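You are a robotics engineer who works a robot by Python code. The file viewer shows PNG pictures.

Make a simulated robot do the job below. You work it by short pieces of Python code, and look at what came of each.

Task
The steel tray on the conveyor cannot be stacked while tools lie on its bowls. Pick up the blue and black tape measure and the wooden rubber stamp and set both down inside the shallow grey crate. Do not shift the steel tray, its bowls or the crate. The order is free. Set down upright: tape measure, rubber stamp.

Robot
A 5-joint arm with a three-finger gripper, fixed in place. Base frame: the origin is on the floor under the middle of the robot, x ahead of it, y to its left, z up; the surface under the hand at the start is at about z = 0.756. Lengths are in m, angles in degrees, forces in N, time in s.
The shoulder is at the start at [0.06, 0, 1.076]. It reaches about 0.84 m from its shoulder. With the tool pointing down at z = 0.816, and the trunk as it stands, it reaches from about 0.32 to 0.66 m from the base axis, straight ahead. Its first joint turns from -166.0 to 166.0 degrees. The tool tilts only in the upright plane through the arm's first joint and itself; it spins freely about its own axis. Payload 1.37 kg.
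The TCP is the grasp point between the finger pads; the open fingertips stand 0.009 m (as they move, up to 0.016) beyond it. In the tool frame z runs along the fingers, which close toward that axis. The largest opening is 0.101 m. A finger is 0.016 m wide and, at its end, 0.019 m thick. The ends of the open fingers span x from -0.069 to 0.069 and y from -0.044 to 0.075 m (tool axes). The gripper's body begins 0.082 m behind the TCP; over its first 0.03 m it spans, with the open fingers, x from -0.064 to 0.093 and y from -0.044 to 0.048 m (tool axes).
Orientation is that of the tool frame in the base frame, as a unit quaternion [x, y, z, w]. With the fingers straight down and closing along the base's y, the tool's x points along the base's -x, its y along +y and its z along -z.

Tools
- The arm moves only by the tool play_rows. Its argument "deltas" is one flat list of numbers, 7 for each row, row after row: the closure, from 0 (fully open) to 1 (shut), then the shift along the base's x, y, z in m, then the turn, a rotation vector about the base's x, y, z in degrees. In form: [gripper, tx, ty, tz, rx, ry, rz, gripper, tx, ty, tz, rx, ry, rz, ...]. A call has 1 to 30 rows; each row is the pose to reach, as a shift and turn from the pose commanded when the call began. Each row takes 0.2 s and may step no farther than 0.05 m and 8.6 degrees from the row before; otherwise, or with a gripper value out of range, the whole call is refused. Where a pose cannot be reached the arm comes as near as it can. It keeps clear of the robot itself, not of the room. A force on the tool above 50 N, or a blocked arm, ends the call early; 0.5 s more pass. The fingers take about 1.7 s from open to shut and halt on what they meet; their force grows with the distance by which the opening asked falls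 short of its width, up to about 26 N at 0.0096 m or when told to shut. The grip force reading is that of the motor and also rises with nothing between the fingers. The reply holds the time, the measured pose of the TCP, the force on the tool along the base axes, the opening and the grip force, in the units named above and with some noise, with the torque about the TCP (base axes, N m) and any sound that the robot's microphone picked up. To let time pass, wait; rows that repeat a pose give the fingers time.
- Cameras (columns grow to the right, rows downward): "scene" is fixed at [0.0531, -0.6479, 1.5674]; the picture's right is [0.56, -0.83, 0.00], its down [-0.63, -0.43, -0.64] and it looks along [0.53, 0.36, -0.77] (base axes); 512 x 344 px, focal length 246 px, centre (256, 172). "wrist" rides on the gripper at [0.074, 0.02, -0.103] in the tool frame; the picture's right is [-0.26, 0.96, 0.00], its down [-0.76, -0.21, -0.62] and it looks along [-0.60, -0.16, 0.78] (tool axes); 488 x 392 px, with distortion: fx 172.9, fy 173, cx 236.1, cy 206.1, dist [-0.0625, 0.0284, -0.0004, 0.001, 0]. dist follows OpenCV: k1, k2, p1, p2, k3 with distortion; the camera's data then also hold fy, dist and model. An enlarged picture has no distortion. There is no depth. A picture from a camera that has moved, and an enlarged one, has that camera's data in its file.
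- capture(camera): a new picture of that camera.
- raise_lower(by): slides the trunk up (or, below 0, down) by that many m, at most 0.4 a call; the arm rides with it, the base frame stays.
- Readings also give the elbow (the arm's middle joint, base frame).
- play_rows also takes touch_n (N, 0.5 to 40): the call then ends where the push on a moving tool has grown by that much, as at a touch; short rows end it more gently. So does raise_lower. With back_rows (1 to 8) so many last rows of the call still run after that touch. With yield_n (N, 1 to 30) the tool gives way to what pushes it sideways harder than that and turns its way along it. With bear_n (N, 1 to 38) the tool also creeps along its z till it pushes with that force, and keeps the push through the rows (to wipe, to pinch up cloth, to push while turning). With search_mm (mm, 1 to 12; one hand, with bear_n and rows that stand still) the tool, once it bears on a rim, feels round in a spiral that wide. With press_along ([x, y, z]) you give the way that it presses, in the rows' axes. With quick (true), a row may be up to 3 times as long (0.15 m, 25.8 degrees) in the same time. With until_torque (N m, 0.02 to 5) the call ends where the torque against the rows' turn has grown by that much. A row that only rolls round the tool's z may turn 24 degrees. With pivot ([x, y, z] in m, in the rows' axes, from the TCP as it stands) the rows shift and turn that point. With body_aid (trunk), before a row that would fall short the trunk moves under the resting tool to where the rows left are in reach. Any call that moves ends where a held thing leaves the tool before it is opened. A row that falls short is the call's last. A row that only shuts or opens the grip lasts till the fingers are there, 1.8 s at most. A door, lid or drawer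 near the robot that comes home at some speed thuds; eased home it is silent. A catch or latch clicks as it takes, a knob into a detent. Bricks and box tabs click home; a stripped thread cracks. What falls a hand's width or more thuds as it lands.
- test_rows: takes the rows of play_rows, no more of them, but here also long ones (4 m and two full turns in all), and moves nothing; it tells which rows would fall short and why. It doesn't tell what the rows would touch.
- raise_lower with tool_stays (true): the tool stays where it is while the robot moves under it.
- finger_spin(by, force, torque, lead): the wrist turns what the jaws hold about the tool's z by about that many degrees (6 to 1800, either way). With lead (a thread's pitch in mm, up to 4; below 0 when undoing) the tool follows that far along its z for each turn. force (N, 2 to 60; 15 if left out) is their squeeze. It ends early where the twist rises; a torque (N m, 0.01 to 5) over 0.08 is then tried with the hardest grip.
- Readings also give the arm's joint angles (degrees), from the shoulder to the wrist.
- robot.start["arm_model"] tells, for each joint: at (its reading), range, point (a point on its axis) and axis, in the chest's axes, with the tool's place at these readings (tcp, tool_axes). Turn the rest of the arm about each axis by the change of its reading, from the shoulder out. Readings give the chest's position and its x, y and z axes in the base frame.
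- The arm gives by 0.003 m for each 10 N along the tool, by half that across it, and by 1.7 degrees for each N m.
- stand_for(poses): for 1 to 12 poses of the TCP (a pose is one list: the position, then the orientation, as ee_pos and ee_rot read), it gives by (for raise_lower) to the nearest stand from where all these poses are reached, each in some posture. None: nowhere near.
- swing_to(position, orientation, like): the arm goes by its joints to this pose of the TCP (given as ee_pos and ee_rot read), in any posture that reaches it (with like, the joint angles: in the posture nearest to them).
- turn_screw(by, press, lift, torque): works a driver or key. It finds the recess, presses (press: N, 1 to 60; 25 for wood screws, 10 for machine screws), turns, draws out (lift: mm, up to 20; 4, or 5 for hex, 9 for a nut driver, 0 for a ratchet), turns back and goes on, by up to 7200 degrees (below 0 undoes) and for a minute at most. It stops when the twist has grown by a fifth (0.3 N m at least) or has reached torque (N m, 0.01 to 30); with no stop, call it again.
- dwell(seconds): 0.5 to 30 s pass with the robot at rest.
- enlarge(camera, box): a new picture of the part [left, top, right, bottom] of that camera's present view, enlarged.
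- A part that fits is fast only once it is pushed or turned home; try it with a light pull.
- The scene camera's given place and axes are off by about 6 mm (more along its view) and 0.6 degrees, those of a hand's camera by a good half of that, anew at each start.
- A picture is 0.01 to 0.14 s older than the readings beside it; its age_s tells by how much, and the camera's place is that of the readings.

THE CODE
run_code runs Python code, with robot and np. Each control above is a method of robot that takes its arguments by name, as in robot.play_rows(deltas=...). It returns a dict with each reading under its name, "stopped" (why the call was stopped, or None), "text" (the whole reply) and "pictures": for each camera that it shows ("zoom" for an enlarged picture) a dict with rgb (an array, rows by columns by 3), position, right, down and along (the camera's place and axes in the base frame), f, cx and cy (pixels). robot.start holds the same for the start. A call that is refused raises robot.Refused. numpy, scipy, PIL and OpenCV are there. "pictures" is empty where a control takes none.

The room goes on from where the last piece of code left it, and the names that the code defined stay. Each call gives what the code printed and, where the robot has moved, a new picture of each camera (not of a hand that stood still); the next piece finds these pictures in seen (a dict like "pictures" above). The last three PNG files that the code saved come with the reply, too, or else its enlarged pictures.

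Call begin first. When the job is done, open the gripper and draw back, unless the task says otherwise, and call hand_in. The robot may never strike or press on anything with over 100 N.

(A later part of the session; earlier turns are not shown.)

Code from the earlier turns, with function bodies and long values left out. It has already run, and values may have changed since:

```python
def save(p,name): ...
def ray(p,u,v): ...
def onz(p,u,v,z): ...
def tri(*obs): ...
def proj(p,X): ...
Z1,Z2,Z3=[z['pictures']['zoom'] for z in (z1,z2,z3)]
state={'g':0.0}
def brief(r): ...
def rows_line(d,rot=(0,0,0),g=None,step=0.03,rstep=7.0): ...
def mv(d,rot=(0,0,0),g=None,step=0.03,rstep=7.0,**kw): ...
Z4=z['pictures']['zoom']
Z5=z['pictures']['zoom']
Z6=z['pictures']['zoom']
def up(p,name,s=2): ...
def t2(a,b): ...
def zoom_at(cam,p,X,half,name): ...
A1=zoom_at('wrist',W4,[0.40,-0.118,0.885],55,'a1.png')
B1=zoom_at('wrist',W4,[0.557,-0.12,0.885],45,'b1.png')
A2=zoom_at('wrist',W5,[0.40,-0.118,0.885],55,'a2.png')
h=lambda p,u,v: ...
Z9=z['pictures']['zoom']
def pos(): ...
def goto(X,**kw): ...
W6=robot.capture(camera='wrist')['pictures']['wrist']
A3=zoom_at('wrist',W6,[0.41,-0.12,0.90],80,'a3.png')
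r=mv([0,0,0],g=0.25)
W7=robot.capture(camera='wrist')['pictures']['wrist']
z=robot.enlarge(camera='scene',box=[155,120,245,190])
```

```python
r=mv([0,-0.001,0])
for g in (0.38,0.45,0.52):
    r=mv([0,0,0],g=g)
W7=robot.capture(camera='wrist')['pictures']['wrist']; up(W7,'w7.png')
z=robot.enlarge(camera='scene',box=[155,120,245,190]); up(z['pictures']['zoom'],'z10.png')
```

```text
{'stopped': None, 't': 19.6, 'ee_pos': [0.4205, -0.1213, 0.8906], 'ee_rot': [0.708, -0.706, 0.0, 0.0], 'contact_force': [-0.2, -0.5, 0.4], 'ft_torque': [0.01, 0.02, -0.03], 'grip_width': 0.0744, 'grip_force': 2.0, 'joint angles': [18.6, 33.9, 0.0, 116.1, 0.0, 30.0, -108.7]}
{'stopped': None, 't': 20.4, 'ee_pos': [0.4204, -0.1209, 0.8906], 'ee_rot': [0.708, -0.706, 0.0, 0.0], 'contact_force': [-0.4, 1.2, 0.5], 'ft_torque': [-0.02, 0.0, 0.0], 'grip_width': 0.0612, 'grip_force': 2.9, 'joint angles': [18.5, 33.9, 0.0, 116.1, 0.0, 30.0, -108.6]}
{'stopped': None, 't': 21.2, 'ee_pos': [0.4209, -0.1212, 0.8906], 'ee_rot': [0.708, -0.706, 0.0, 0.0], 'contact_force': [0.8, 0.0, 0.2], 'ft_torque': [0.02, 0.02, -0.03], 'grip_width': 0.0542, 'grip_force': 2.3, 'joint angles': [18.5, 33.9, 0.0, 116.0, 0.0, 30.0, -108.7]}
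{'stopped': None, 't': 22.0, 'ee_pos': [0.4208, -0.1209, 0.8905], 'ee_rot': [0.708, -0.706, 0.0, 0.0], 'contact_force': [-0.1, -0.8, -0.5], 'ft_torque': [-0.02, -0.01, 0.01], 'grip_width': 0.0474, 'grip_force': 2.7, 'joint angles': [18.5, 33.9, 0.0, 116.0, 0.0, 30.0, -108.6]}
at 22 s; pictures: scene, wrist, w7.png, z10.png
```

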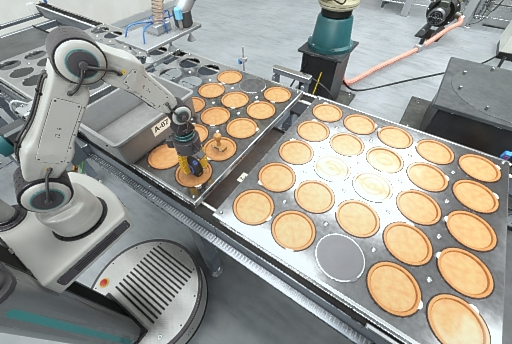

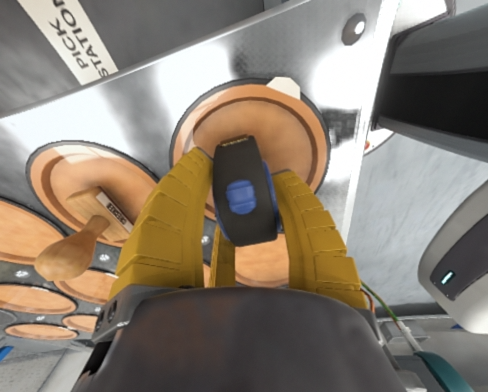

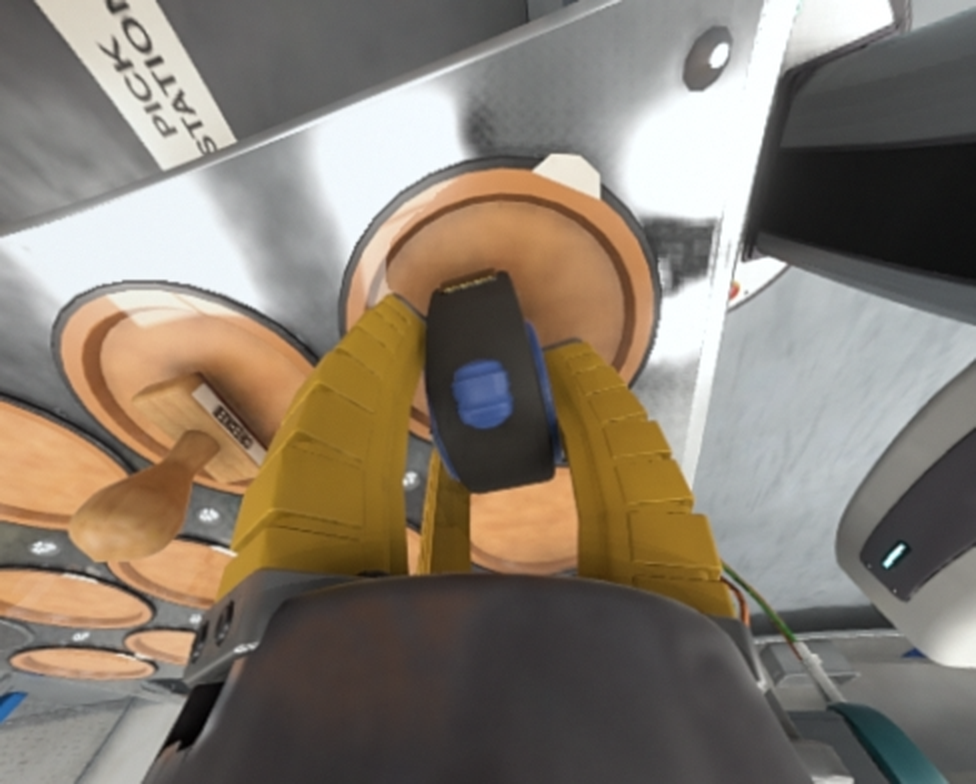

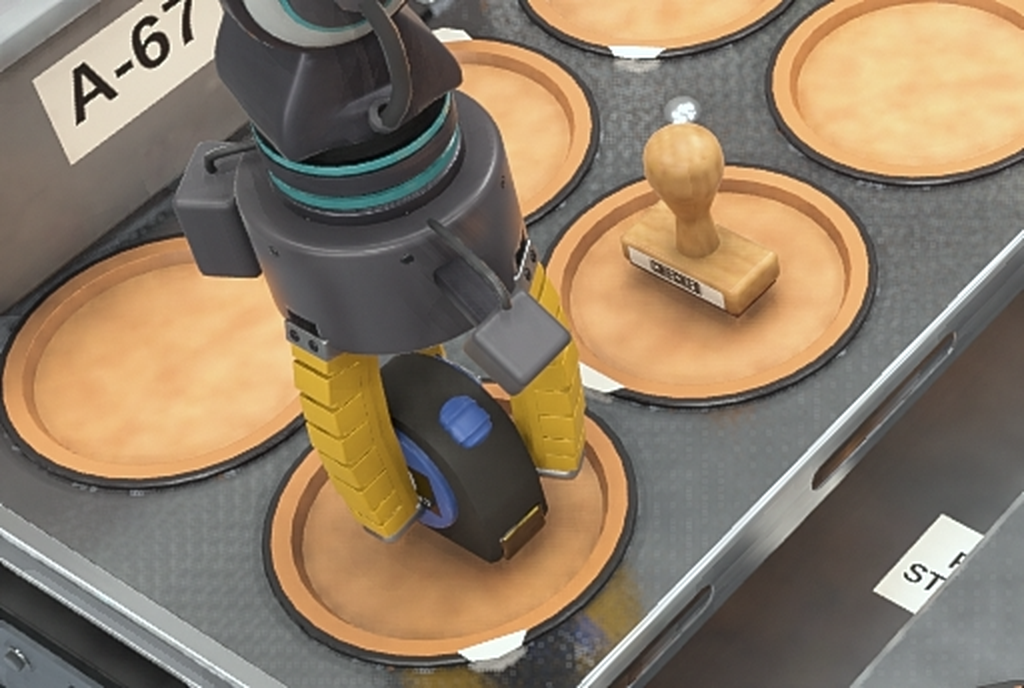

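```python
r=mv([-0.001,0,0])
for g in (0.58,0.66):
    r=mv([0,0,0],g=g)
W7=robot.capture(camera='wrist')['pictures']['wrist']; up(W7,'w7.png')
z=robot.enlarge(camera='scene',box=[155,120,245,190]); up(z['pictures']['zoom'],'z10.png')
```

```text
{'stopped': None, 't': 22.4, 'ee_pos': [0.4191, -0.1207, 0.8915], 'ee_rot': [0.708, -0.706, 0.0, 0.0], 'contact_force': [-0.5, 0.1, -0.2], 'ft_torque': [-0.02, -0.03, 0.01], 'grip_width': 0.0474, 'grip_force': 3.0, 'joint angles': [18.6, 33.8, 0.0, 116.2, 0.0, 29.9, -108.7]}
{'stopped': None, 't': 23.2, 'ee_pos': [0.419, -0.1204, 0.8918], 'ee_rot': [0.708, -0.706, 0.0, 0.0], 'contact_force': [-0.3, -0.5, 1.3], 'ft_torque': [0.01, 0.07, 0.01], 'grip_width': 0.0437, 'grip_force': 8.8, 'joint angles': [18.5, 33.8, 0.0, 116.2, 0.0, 30.0, -108.7]}
{'stopped': None, 't': 24.2, 'ee_pos': [0.419, -0.1207, 0.8933], 'ee_rot': [0.708, -0.706, -0.001, 0.001], 'contact_force': [-0.4, 0.1, 2.4], 'ft_torque': [-0.04, 0.09, 0.01], 'grip_width': 0.0403, 'grip_force': 24.1, 'joint angles': [18.7, 33.8, 0.0, 116.1, 0.0, 30.2, -108.8]}
at 24 s; pictures: scene, wrist, w7.png, z10.png
```

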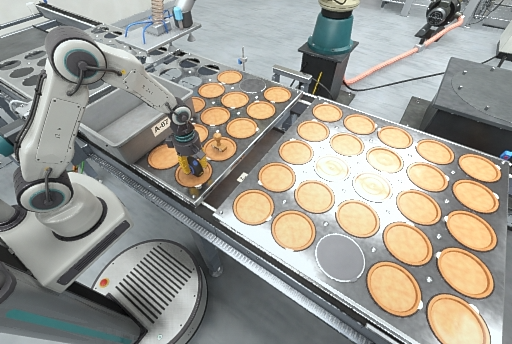

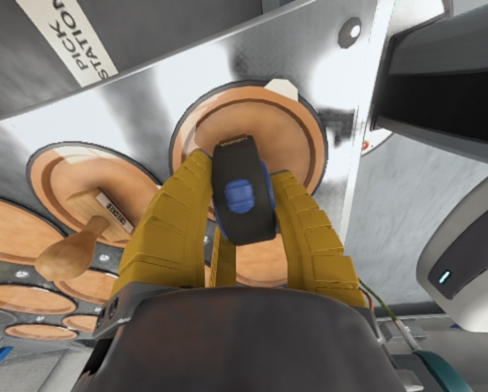

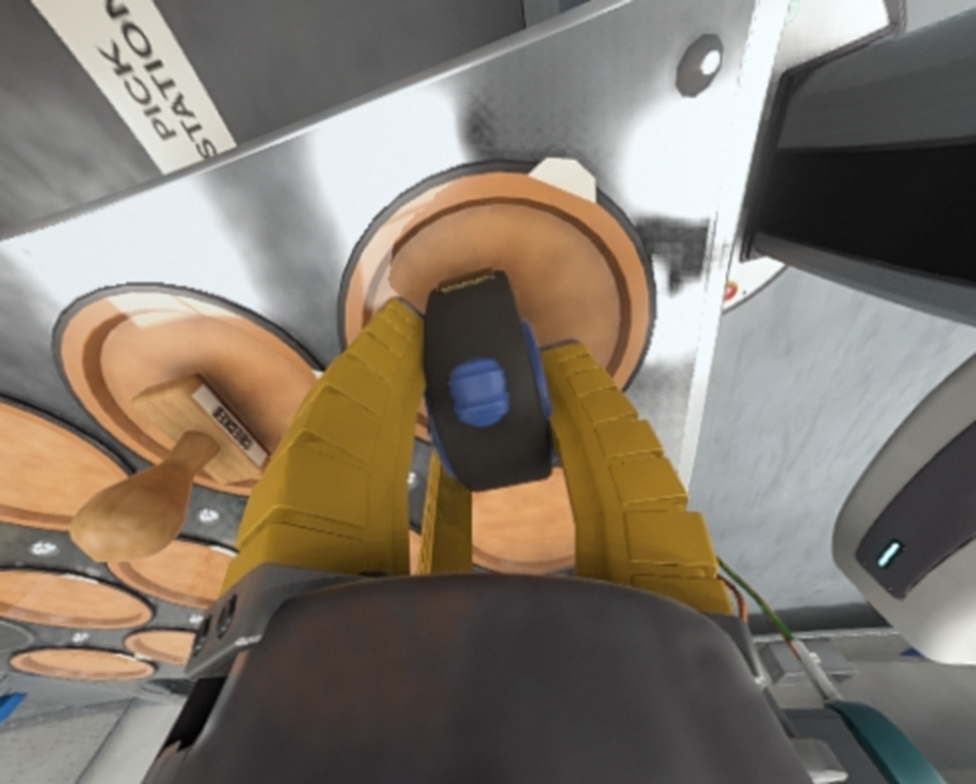

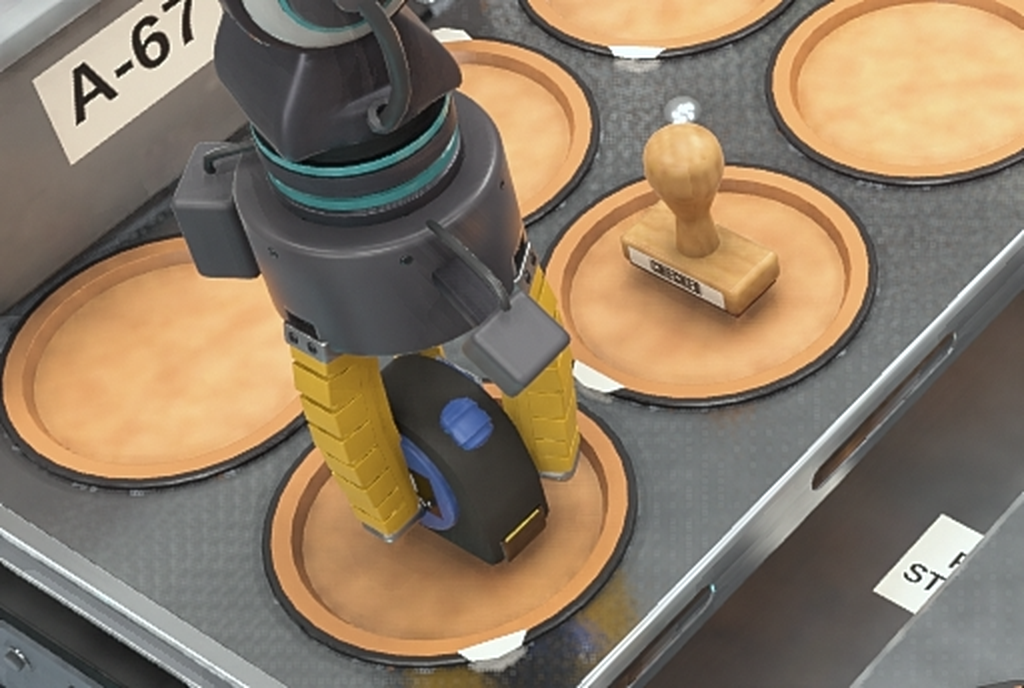

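```python
r=mv([0,0,0.03],g=0.68,step=0.006)
r=robot.dwell(seconds=1.0); brief(r); state['r']=r
W8=robot.capture(camera='wrist')['pictures']['wrist']; up(W8,'w8.png')
z=robot.enlarge(camera='scene',box=[155,120,245,190]); up(z['pictures']['zoom'],'z10.png')
```

```text
{'stopped': None, 't': 25.7, 'ee_pos': [0.4183, -0.1208, 0.9212], 'ee_rot': [0.708, -0.706, 0.0, 0.0], 'contact_force': [0.1, 0.7, -2.9], 'ft_torque': [0.0, 0.0, 0.03], 'grip_width': 0.0399, 'grip_force': 23.7, 'joint angles': [18.7, 29.7, 0.0, 115.1, 0.0, 35.2, -108.8]}
{'stopped': None, 't': 26.7, 'ee_pos': [0.4183, -0.1208, 0.9209], 'ee_rot': [0.708, -0.706, 0.0, 0.0], 'contact_force': [-0.2, 0.2, -2.7], 'ft_torque': [-0.01, -0.01, -0.01], 'grip_width': 0.0399, 'grip_force': 23.6, 'joint angles': [18.7, 29.8, 0.0, 115.1, 0.0, 35.1, -108.8]}
at 27 s; pictures: scene, wrist, w8.png, z10.png
```

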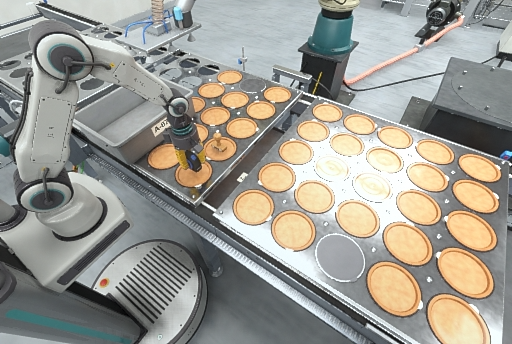

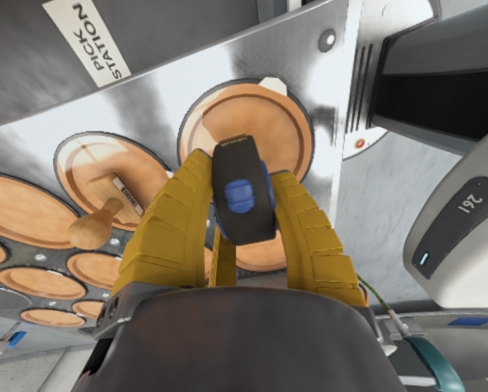

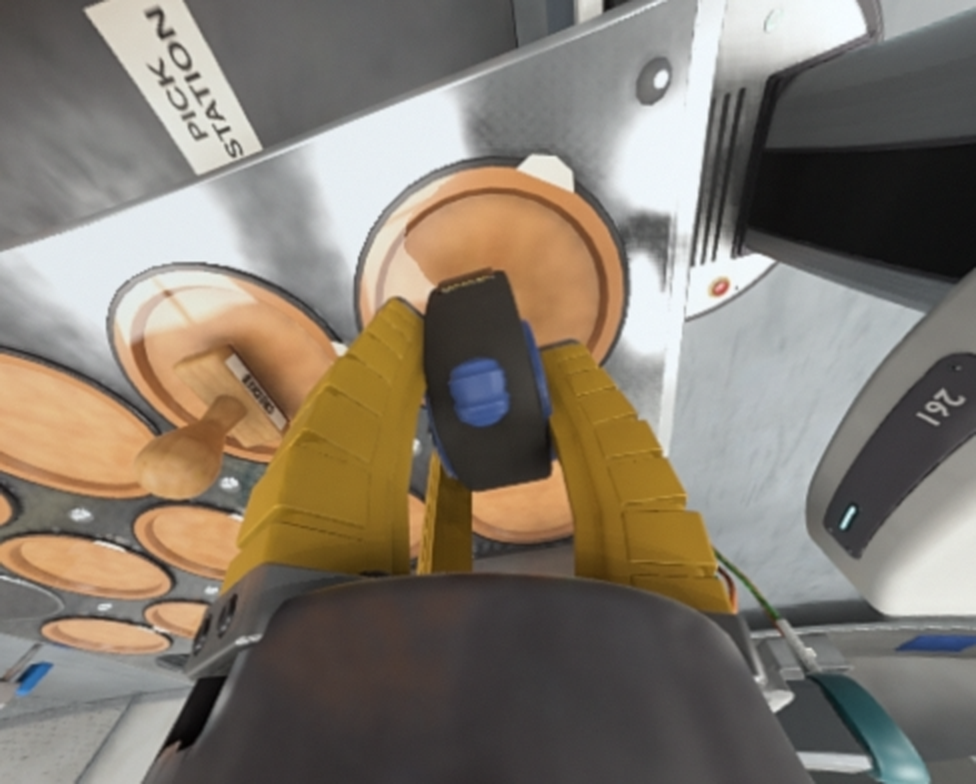

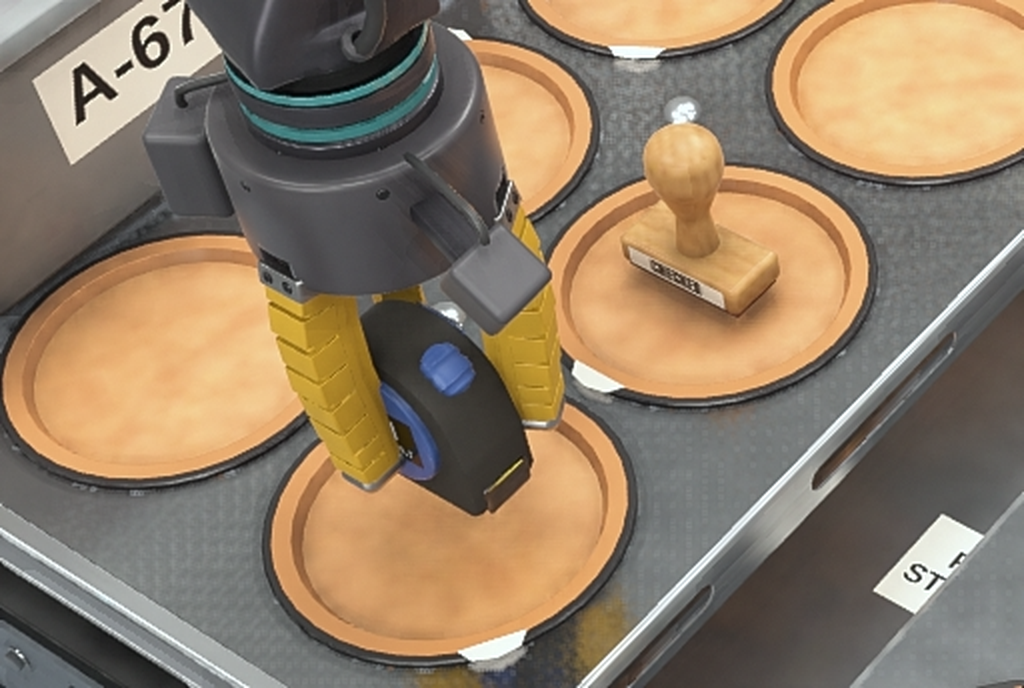

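```python
r=goto([0.418,-0.1208,1.07],step=0.02)
print(robot.test_rows(deltas=[0.68,-0.008,0.36,0,0,0,0, 0.68,-0.008,0.36,-0.18,0,0,0])['text'])
r=goto([0.41,0.24,1.07],step=0.02)
```

```text
{'stopped': None, 't': 28.7, 'ee_pos': [0.4196, -0.1193, 1.0723], 'ee_rot': [0.708, -0.706, 0.0, 0.0], 'contact_force': [-0.4, 0.7, -2.5], 'ft_torque': [-0.03, 0.01, 0.0], 'grip_width': 0.0399, 'grip_force': 23.3, 'joint angles': [18.5, 16.1, 0.0, 99.9, 0.0, 64.0, -108.6]}
every row is in reach
{'stopped': None, 't': 33.4, 'ee_pos': [0.4088, 0.2383, 1.07], 'ee_rot': [0.708, -0.706, 0.0, 0.001], 'contact_force': [0.2, -0.1, -2.6], 'ft_torque': [0.0, -0.04, 0.0], 'grip_width': 0.0399, 'grip_force': 23.8, 'joint angles': [-34.2, 23.3, 0.0, 89.0, 0.0, 67.8, -55.9]}
at 33 s; pictures: scene, wrist
```

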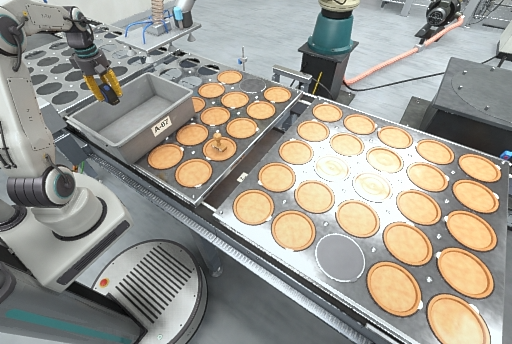

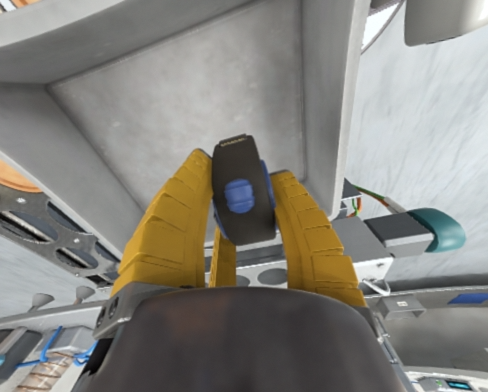

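```python
r=goto([0.41,0.24,0.925],step=0.015,touch_n=6)
r=robot.dwell(seconds=0.5); brief(r); state['r']=r
z=robot.enlarge(camera='scene',box=[55,50,215,175]); up(z['pictures']['zoom'],'z10.png')
```

```text
{'stopped': None, 't': 39.6, 'ee_pos': [0.4078, 0.2391, 0.9234], 'ee_rot': [0.708, -0.706, 0.0, 0.001], 'contact_force': [0.2, 0.4, -3.3], 'ft_torque': [-0.01, -0.03, -0.03], 'grip_width': 0.0399, 'grip_force': 23.7, 'joint angles': [-34.4, 34.9, 0.0, 103.7, 0.0, 41.4, -55.7]}
{'stopped': None, 't': 40.1, 'ee_pos': [0.4077, 0.239, 0.9235], 'ee_rot': [0.708, -0.706, 0.0, 0.001], 'contact_force': [-0.3, -0.4, -3.6], 'ft_torque': [-0.02, -0.02, -0.01], 'grip_width': 0.0399, 'grip_force': 23.8, 'joint angles': [-34.4, 34.9, 0.0, 103.6, 0.0, 41.4, -55.7]}
at 40 s; pictures: scene, wrist, z10.png
```

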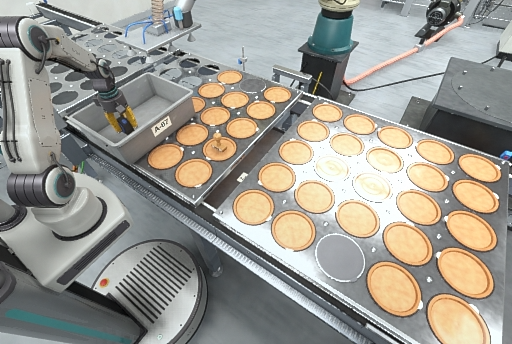

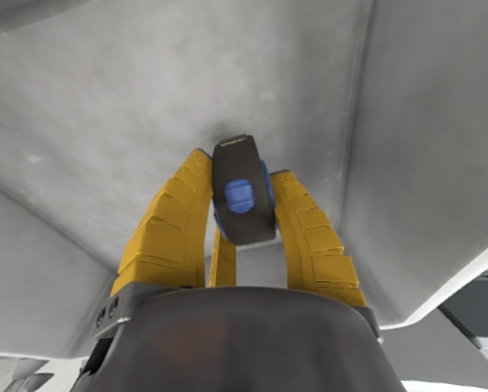

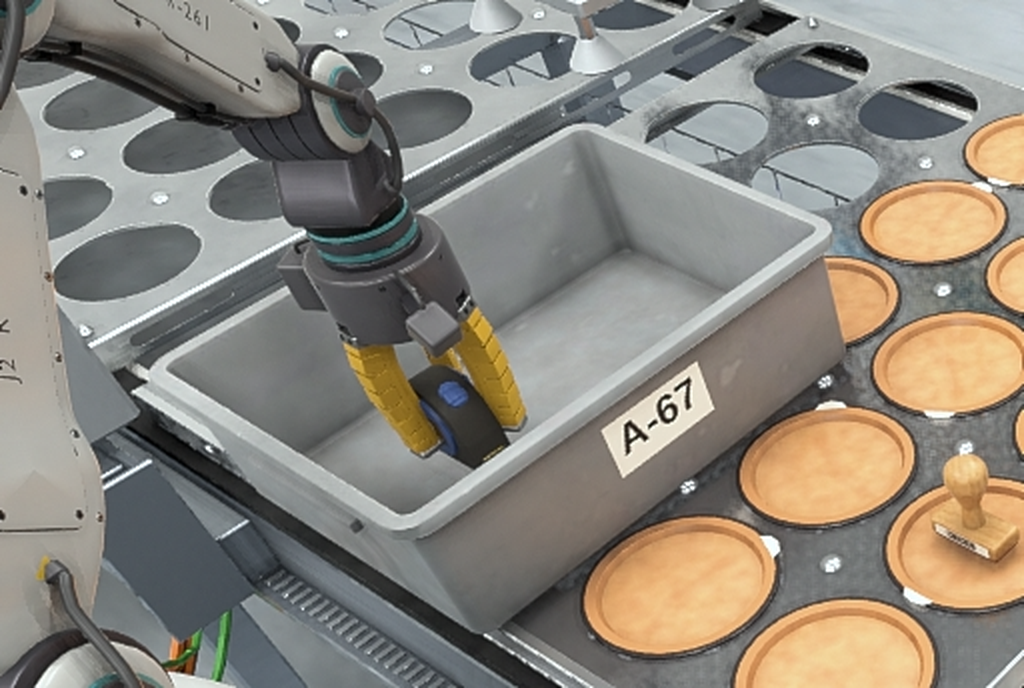

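```python
r=mv([0,0,-0.042],step=0.0015,touch_n=3)
print(r['text'])
r=robot.dwell(seconds=0.6); brief(r); state['r']=r
```

```text
{'stopped': "stopped in row 20: the force on the tool changed by as much as was asked; the commanded pose now lies on the row's line, as far along as the tool got", 't': 44.6, 'ee_pos': [0.4098, 0.2392, 0.898], 'ee_rot': [0.708, -0.706, 0.0, 0.001], 'contact_force': [0.1, 0.9, -0.8], 'ft_torque': [0.03, -0.02, -0.04], 'grip_width': 0.0399, 'grip_force': 23.8, 'joint angles': [-34.2, 38.0, 0.0, 104.6, 0.0, 37.4, -55.9]}
t: 44.6
ee_pos: [0.4098, 0.2392, 0.898]
ee_rot: [0.708, -0.706, 0.0, 0.001]
contact_force: [0.1, 0.9, -0.8]
ft_torque: [0.03, -0.02, -0.04]
grip_width: 0.0399
grip_force: 23.8
joint angles: [-34.2, 38.0, 0.0, 104.6, 0.0, 37.4, -55.9]
elbow: [0.2551, 0.1308, 1.3193]
joints allow a turn about the tool's z of: [220.0, -110.0]
trunk travel left (down, up): [-0.475, 0.115]
chest position: [0.0008, 0.0022, 1.0759]
chest axes: [[1.0, 0.0, 0.0], [0.0, 1.0, -0.0015], [0.0, 0.0015, 1.0]]
stopped in row 20: the force on the tool changed by as much as was asked; the commanded pose now lies on the row's line, as far along as the tool got
{'stopped': None, 't': 45.2, 'ee_pos': [0.4099, 0.2392, 0.898], 'ee_rot': [0.708, -0.706, 0.0, 0.001], 'contact_force': [0.9, -0.9, -3.0], 'ft_torque': [0.02, -0.02, -0.01], 'grip_width': 0.0399, 'grip_force': 23.8, 'joint angles': [-34.2, 38.0, 0.0, 104.6, 0.0, 37.4, -55.9]}
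at 45 s; pictures: scene, wrist
```

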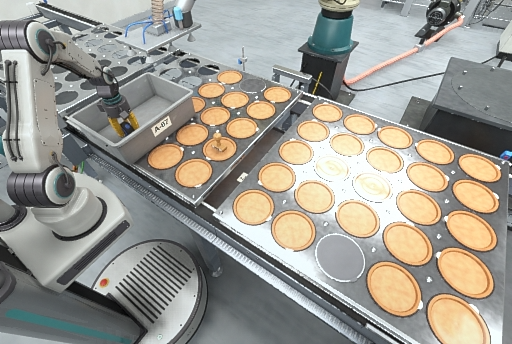

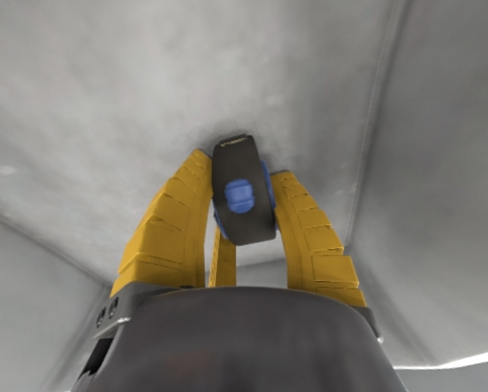

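```python
for i in range(4):
    r=mv([0,0,-0.001])
    r=robot.dwell(seconds=0.8); brief(r); state['r']=r
    if r['contact_force'][2]>-0.5: break
```

```text
{'stopped': None, 't': 45.7, 'ee_pos': [0.4102, 0.2403, 0.8978], 'ee_rot': [0.708, -0.706, 0.0, 0.0], 'contact_force': [0.3, -0.9, -0.1], 'ft_torque': [0.06, -0.04, 0.01], 'grip_width': 0.0399, 'grip_force': 23.6, 'joint angles': [-34.3, 38.0, 0.0, 104.5, 0.0, 37.4, -55.8]}
{'stopped': None, 't': 46.5, 'ee_pos': [0.4102, 0.2405, 0.8978], 'ee_rot': [0.708, -0.706, 0.0, 0.0], 'contact_force': [-0.7, -1.5, 0.5], 'ft_torque': [0.06, -0.05, 0.0], 'grip_width': 0.0399, 'grip_force': 23.8, 'joint angles': [-34.3, 38.0, 0.0, 104.5, 0.0, 37.4, -55.8]}
at 47 s; pictures: scene, wrist
```

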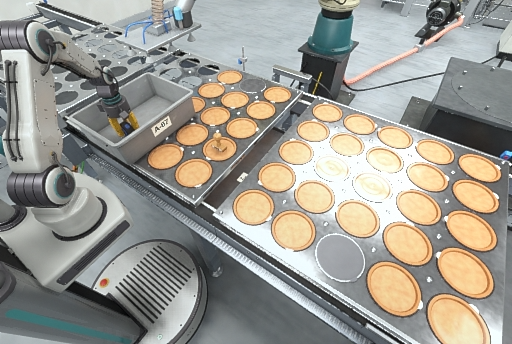

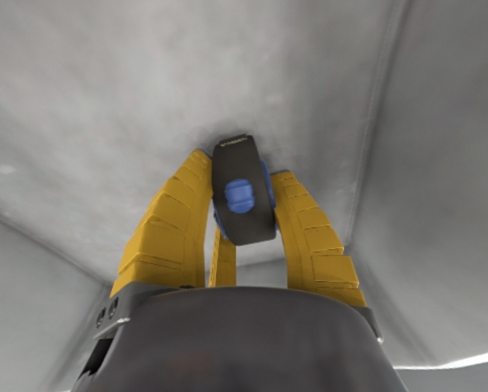

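```python
for g in (0.60,0.55,0.50,0.42,0.3,0.1):
    r=mv([0,0,0],g=g)
W9=robot.capture(camera='wrist')['pictures']['wrist']; up(W9,'w9.png')
```

```text
{'stopped': None, 't': 47.2, 'ee_pos': [0.4099, 0.2402, 0.8974], 'ee_rot': [0.708, -0.706, 0.0, 0.0], 'contact_force': [-0.4, 0.8, -0.7], 'ft_torque': [0.03, -0.01, 0.0], 'grip_width': 0.0419, 'grip_force': 11.6, 'joint angles': [-34.2, 38.0, 0.0, 104.6, 0.0, 37.3, -55.8]}
{'stopped': None, 't': 48.3, 'ee_pos': [0.4119, 0.2381, 0.8971], 'ee_rot': [0.708, -0.706, 0.0, 0.001], 'contact_force': [0.6, 0.0, -0.5], 'ft_torque': [0.03, 0.01, 0.01], 'grip_width': 0.0455, 'grip_force': 5.1, 'joint angles': [-34.2, 38.1, 0.0, 104.6, 0.0, 37.3, -55.9]}
{'stopped': None, 't': 48.9, 'ee_pos': [0.4096, 0.2401, 0.8963], 'ee_rot': [0.708, -0.706, 0.0, 0.001], 'contact_force': [-0.3, -0.4, 0.0], 'ft_torque': [0.01, 0.02, 0.02], 'grip_width': 0.0491, 'grip_force': 3.1, 'joint angles': [-34.3, 38.2, 0.0, 104.5, 0.0, 37.4, -55.8]}
{'stopped': None, 't': 49.7, 'ee_pos': [0.4097, 0.2396, 0.8966], 'ee_rot': [0.708, -0.706, 0.0, 0.001], 'contact_force': [0.2, 0.3, 0.5], 'ft_torque': [0.04, -0.05, -0.03], 'grip_width': 0.057, 'grip_force': 2.6, 'joint angles': [-34.2, 38.2, 0.0, 104.5, 0.0, 37.4, -55.9]}
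{'stopped': None, 't': 50.5, 'ee_pos': [0.4108, 0.2396, 0.8967], 'ee_rot': [0.708, -0.706, 0.0, 0.002], 'contact_force': [0.2, -0.9, 0.2], 'ft_torque': [0.02, 0.0, 0.01], 'grip_width': 0.0689, 'grip_force': 2.2, 'joint angles': [-34.2, 38.3, 0.0, 104.3, 0.0, 37.5, -55.9]}
{'stopped': None, 't': 51.3, 'ee_pos': [0.4103, 0.2401, 0.8971], 'ee_rot': [0.708, -0.706, 0.0, 0.002], 'contact_force': [0.1, 0.2, -0.4], 'ft_torque': [-0.03, 0.01, 0.03], 'grip_width': 0.0887, 'grip_force': 0.8, 'joint angles': [-34.3, 38.2, 0.0, 104.3, 0.0, 37.6, -55.8]}
at 51 s; pictures: scene, wrist, w9.png
```

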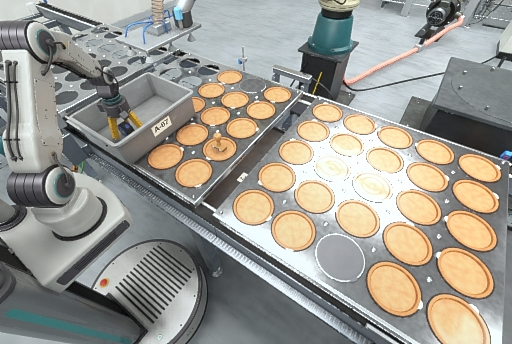

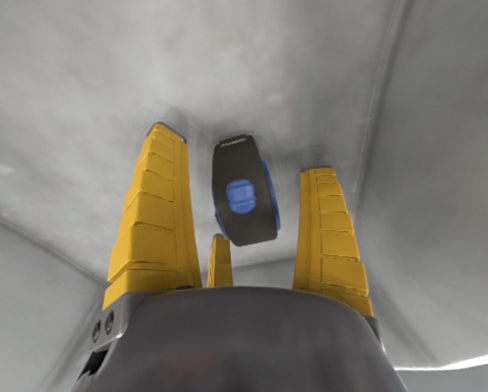

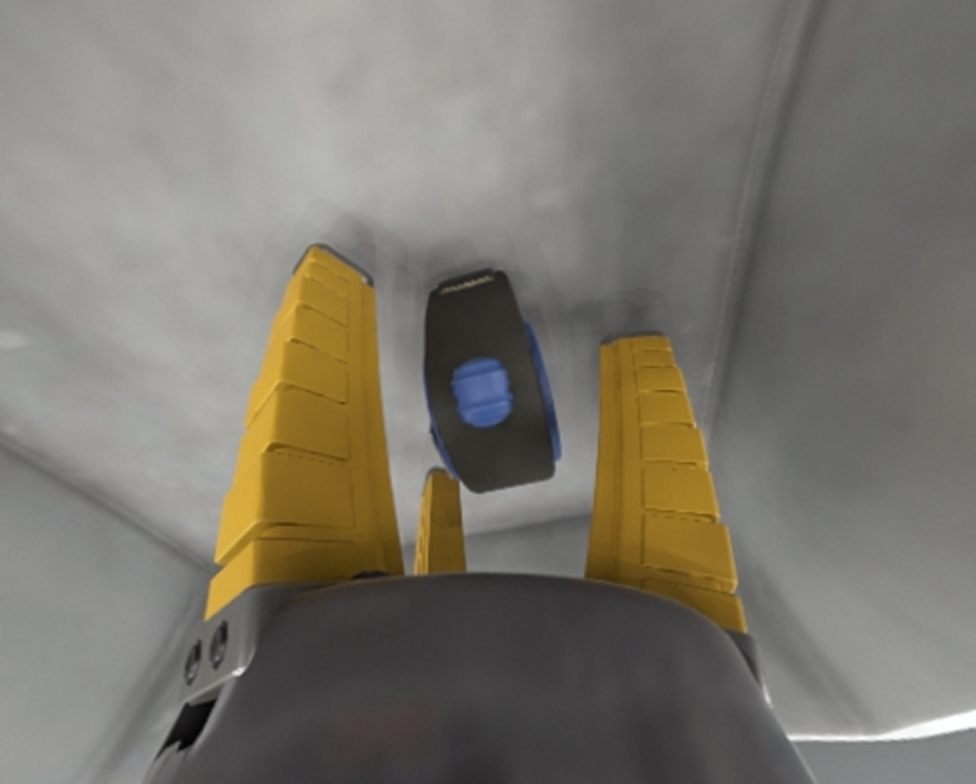

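```python
r=mv([0,0,0.06],step=0.012)
r=goto([0.41,0.24,1.07],step=0.025)
z=robot.enlarge(camera='scene',box=[55,50,215,175]); up(z['pictures']['zoom'],'z10.png')
r=goto([0.557,-0.12,1.07],step=0.03)
r=goto([0.557,-0.12,0.995],step=0.02)
r=robot.dwell(seconds=0.5); brief(r); state['r']=r
W10=robot.capture(camera='wrist')['pictures']['wrist']
B2=zoom_at('wrist',W10,[0.557,-0.12,0.89],55,'b2.png')
```

```text
{'stopped': None, 't': 52.8, 'ee_pos': [0.4104, 0.2391, 0.9578], 'ee_rot': [0.708, -0.706, 0.0, 0.002], 'contact_force': [-0.3, 0.2, 0.9], 'ft_torque': [-0.03, -0.01, 0.04], 'grip_width': 0.0887, 'grip_force': 1.3, 'joint angles': [-34.2, 31.6, 0.0, 101.1, 0.0, 47.4, -55.9]}
{'stopped': None, 't': 54.2, 'ee_pos': [0.4093, 0.2422, 1.0695], 'ee_rot': [0.708, -0.706, 0.0, 0.001], 'contact_force': [0.3, 0.1, 0.2], 'ft_torque': [-0.02, 0.0, -0.01], 'grip_width': 0.0887, 'grip_force': 0.6, 'joint angles': [-34.5, 23.6, 0.0, 88.5, 0.0, 67.9, -55.6]}
{'stopped': None, 't': 57.8, 'ee_pos': [0.5562, -0.1222, 1.0706], 'ee_rot': [0.708, -0.706, 0.0, 0.0], 'contact_force': [0.2, 0.0, 0.7], 'ft_torque': [0.0, 0.01, -0.03], 'grip_width': 0.0887, 'grip_force': 1.0, 'joint angles': [13.8, 40.3, 0.0, 58.6, 0.0, 81.1, -103.9]}
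{'stopped': None, 't': 59.1, 'ee_pos': [0.5585, -0.1164, 0.9929], 'ee_rot': [0.708, -0.706, -0.001, 0.001], 'contact_force': [0.4, -0.5, 0.2], 'ft_torque': [0.01, 0.04, -0.02], 'grip_width': 0.0887, 'grip_force': 1.3, 'joint angles': [13.4, 42.9, 0.0, 70.2, 0.0, 67.0, -103.5]}
{'stopped': None, 't': 59.6, 'ee_pos': [0.5585, -0.1165, 0.9934], 'ee_rot': [0.708, -0.706, 0.0, 0.0], 'contact_force': [-0.4, -1.2, 0.5], 'ft_torque': [-0.02, 0.03, 0.01], 'grip_width': 0.0887, 'grip_force': 0.8, 'joint angles': [13.4, 42.8, 0.0, 70.2, 0.0, 67.0, -103.5]}
at 60 s; pictures: scene, wrist, z10.png, b2.png
```

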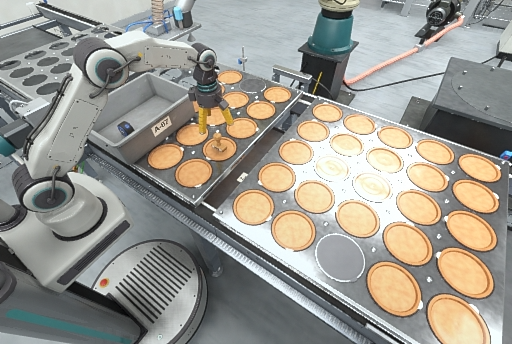

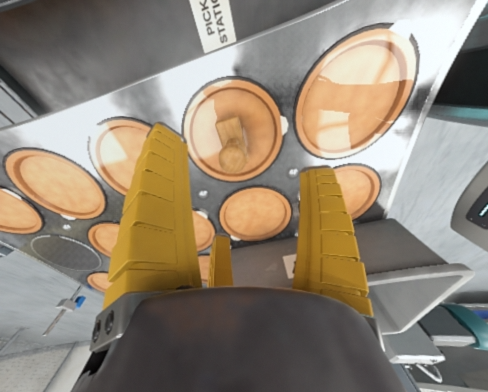

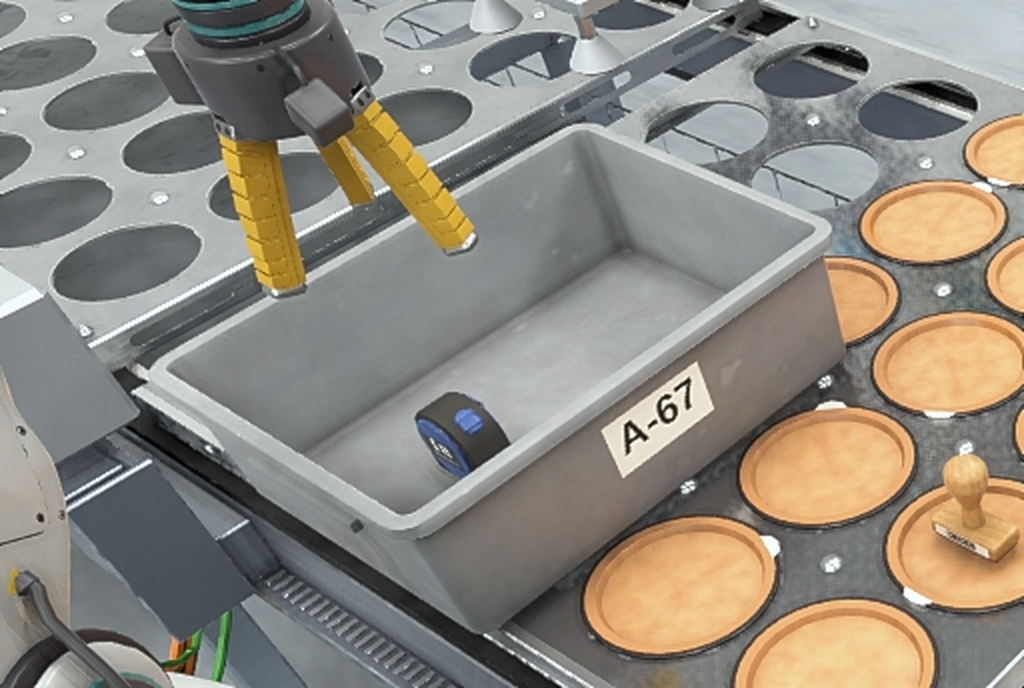

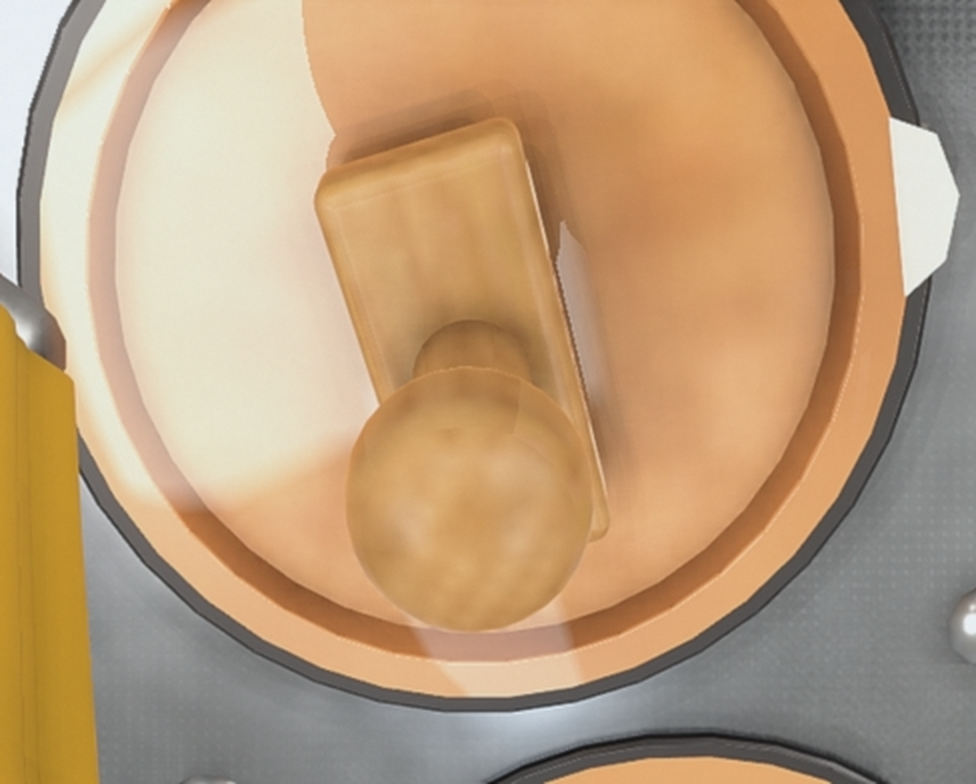

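```python
K=tri(h(B2,469,499),h(B1,505,538));print('knob',K, tri(h(B2,469,499),h(B1,505,538),(Z6,233,287)))
print('dia',243/2/B2['f']*((K[0]-B2['position'])@B2['along']), 196/2/B1['f']*((K[0]-B1['position'])@B1['along']))
print('top corner -y +x',tri(h(B2,320,205),h(B1,345,445)))
print('top corner -y -x',tri(h(B2,515,145),h(B1,305,335)))
print('top corner +y -x',tri(h(B2,602,535),h(B1,636,258)))
print('neck base',tri(h(B2,473,375),h(B1,485,368)))
print('bottom', onz(*h(B1,618,222),0.856), onz(*h(B1,312,290),0.856))
```

```text
knob (array([ 0.5605, -0.1196,  0.9174]), array([0.0013, 0.0013])) (array([ 0.5603, -0.12  ,  0.9177]), array([0.0016, 0.001 , 0.0007]))
dia 0.03047153656762236 0.031146749605722307
top corner -y +x (array([ 0.5746, -0.1484,  0.8712]), array([0.0018, 0.0018]))
top corner -y -x (array([ 0.5464, -0.1486,  0.8725]), array([0.0015, 0.0015]))
top corner +y -x (array([ 0.5474, -0.0896,  0.8702]), array([0.0017, 0.0017]))
neck base (array([ 0.5606, -0.12  ,  0.874 ]), array([0.0008, 0.0008]))
bottom [ 0.548  -0.0926  0.856 ] [ 0.5481 -0.1493  0.856 ]
at 60 s; pictures: none, as the robot has not moved
```

```python
r=goto([0.560,-0.120,0.95],step=0.012)
r=goto([0.560,-0.120,0.913],step=0.008,touch_n=5)
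r=mv([0,0,0],g=0.5)
r=robot.dwell(seconds=0.5); brief(r); state['r']=r
W11=robot.capture(camera='wrist')['pictures']['wrist']
B3=zoom_at('wrist',W11,[0.56,-0.12,0.91],90,'b3.png')
print(proj(B3,[0.5603,-0.12,0.9177])*2)
z=robot.enlarge(camera='scene',box=[175,105,265,175]); up(z['pictures']['zoom'],'z10.png')
```

```text
{'stopped': None, 't': 60.7, 'ee_pos': [0.5604, -0.1235, 0.9496], 'ee_rot': [0.708, -0.706, -0.001, 0.001], 'contact_force': [-0.6, 0.1, 0.3], 'ft_torque': [-0.01, 0.02, 0.0], 'grip_width': 0.0887, 'grip_force': 1.1, 'joint angles': [13.8, 46.2, 0.0, 73.2, 0.0, 60.7, -103.9]}
{'stopped': None, 't': 62.7, 'ee_pos': [0.558, -0.1199, 0.9127], 'ee_rot': [0.708, -0.706, -0.001, 0.001], 'contact_force': [0.4, -0.2, 0.8], 'ft_torque': [0.02, -0.01, 0.0], 'grip_width': 0.0887, 'grip_force': 1.3, 'joint angles': [13.6, 48.8, 0.0, 76.4, 0.0, 54.8, -103.7]}
{'stopped': None, 't': 63.6, 'ee_pos': [0.5589, -0.1197, 0.9136], 'ee_rot': [0.708, -0.706, -0.001, 0.001], 'contact_force': [0.2, 0.3, 0.3], 'ft_torque': [0.02, 0.03, -0.02], 'grip_width': 0.0497, 'grip_force': 3.6, 'joint angles': [13.6, 48.8, 0.0, 76.3, 0.0, 55.0, -103.7]}
{'stopped': None, 't': 64.1, 'ee_pos': [0.5588, -0.1197, 0.9136], 'ee_rot': [0.708, -0.706, -0.001, 0.001], 'contact_force': [-0.2, -0.3, -0.5], 'ft_torque': [0.03, 0.01, 0.01], 'grip_width': 0.0497, 'grip_force': 2.6, 'joint angles': [13.6, 48.8, 0.0, 76.3, 0.0, 55.0, -103.7]}
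[491.4921 427.3938]
at 64 s; pictures: scene, wrist, b3.png, z10.png
```

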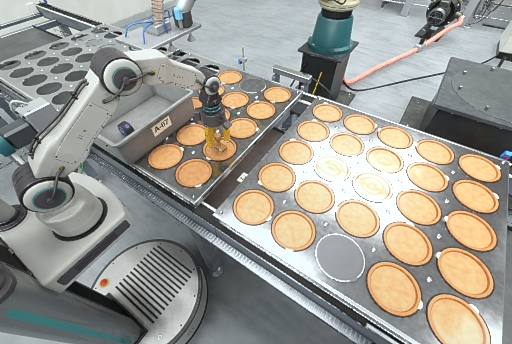

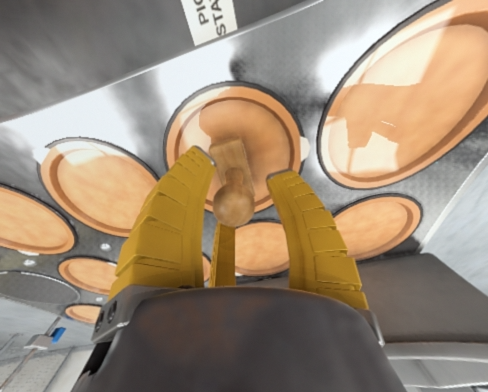

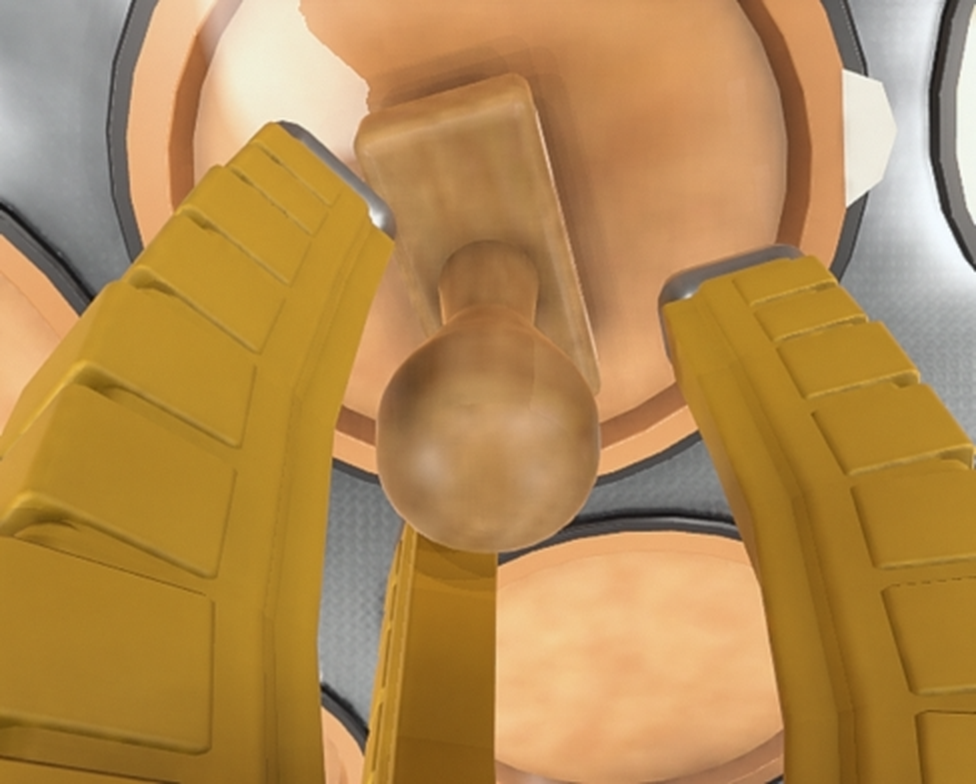

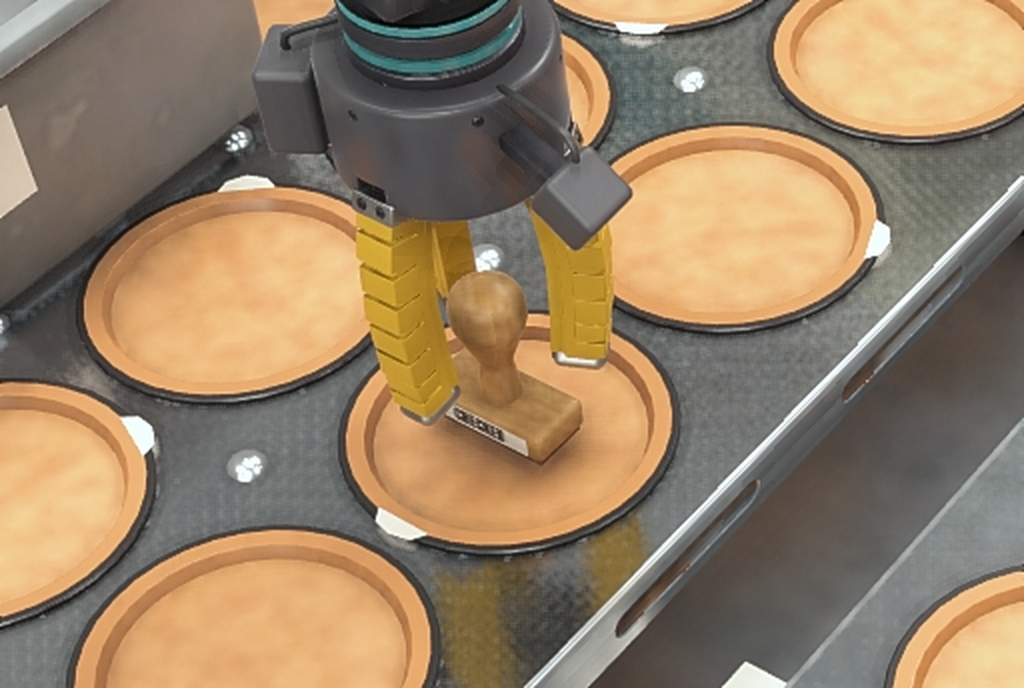

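```python
print(tri(h(B2,469,499),h(B3,488,440),h(B1,505,538)), tri(h(B2,469,499),h(B3,488,440)))
r=mv([0.001,0.0,0.0])
for g in (0.62,0.67,0.72):
    r=mv([0,0,0],g=g)
W12=robot.capture(camera='wrist')['pictures']['wrist']
B4=zoom_at('wrist',W12,[0.56,-0.12,0.91],90,'b3.png')
z=robot.enlarge(camera='scene',box=[175,105,265,175]); up(z['pictures']['zoom'],'z10.png')
```

```text
(array([ 0.5606, -0.1194,  0.9181]), array([0.0008, 0.001 , 0.0018])) (array([ 0.5611, -0.1189,  0.9188]), array([0.0001, 0.0001]))
{'stopped': None, 't': 64.6, 'ee_pos': [0.5588, -0.1199, 0.9125], 'ee_rot': [0.708, -0.706, -0.001, 0.001], 'contact_force': [0.3, 0.4, 0.9], 'ft_torque': [-0.02, 0.01, -0.05], 'grip_width': 0.0497, 'grip_force': 2.5, 'joint angles': [13.6, 49.0, 0.0, 75.9, 0.0, 55.1, -103.7]}
{'stopped': None, 't': 65.4, 'ee_pos': [0.5591, -0.1196, 0.9122], 'ee_rot': [0.708, -0.706, -0.001, 0.001], 'contact_force': [0.1, 0.0, -0.1], 'ft_torque': [-0.01, 0.0, -0.01], 'grip_width': 0.0372, 'grip_force': 3.2, 'joint angles': [13.5, 49.1, 0.0, 75.8, 0.0, 55.2, -103.6]}
{'stopped': None, 't': 66.4, 'ee_pos': [0.5587, -0.1207, 0.9128], 'ee_rot': [0.708, -0.706, -0.001, 0.001], 'contact_force': [0.0, -0.2, 0.0], 'ft_torque': [0.01, -0.04, 0.04], 'grip_width': 0.0323, 'grip_force': 3.8, 'joint angles': [13.5, 49.1, 0.0, 75.9, 0.0, 55.1, -103.6]}
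{'stopped': None, 't': 67.2, 'ee_pos': [0.5585, -0.1205, 0.9133], 'ee_rot': [0.708, -0.706, -0.001, 0.001], 'contact_force': [0.8, -0.3, 0.1], 'ft_torque': [0.02, 0.0, -0.02], 'grip_width': 0.0281, 'grip_force': 3.6, 'joint angles': [13.5, 49.0, 0.0, 75.9, 0.0, 55.2, -103.6]}
at 67 s; pictures: scene, wrist, b3.png, z10.png
```

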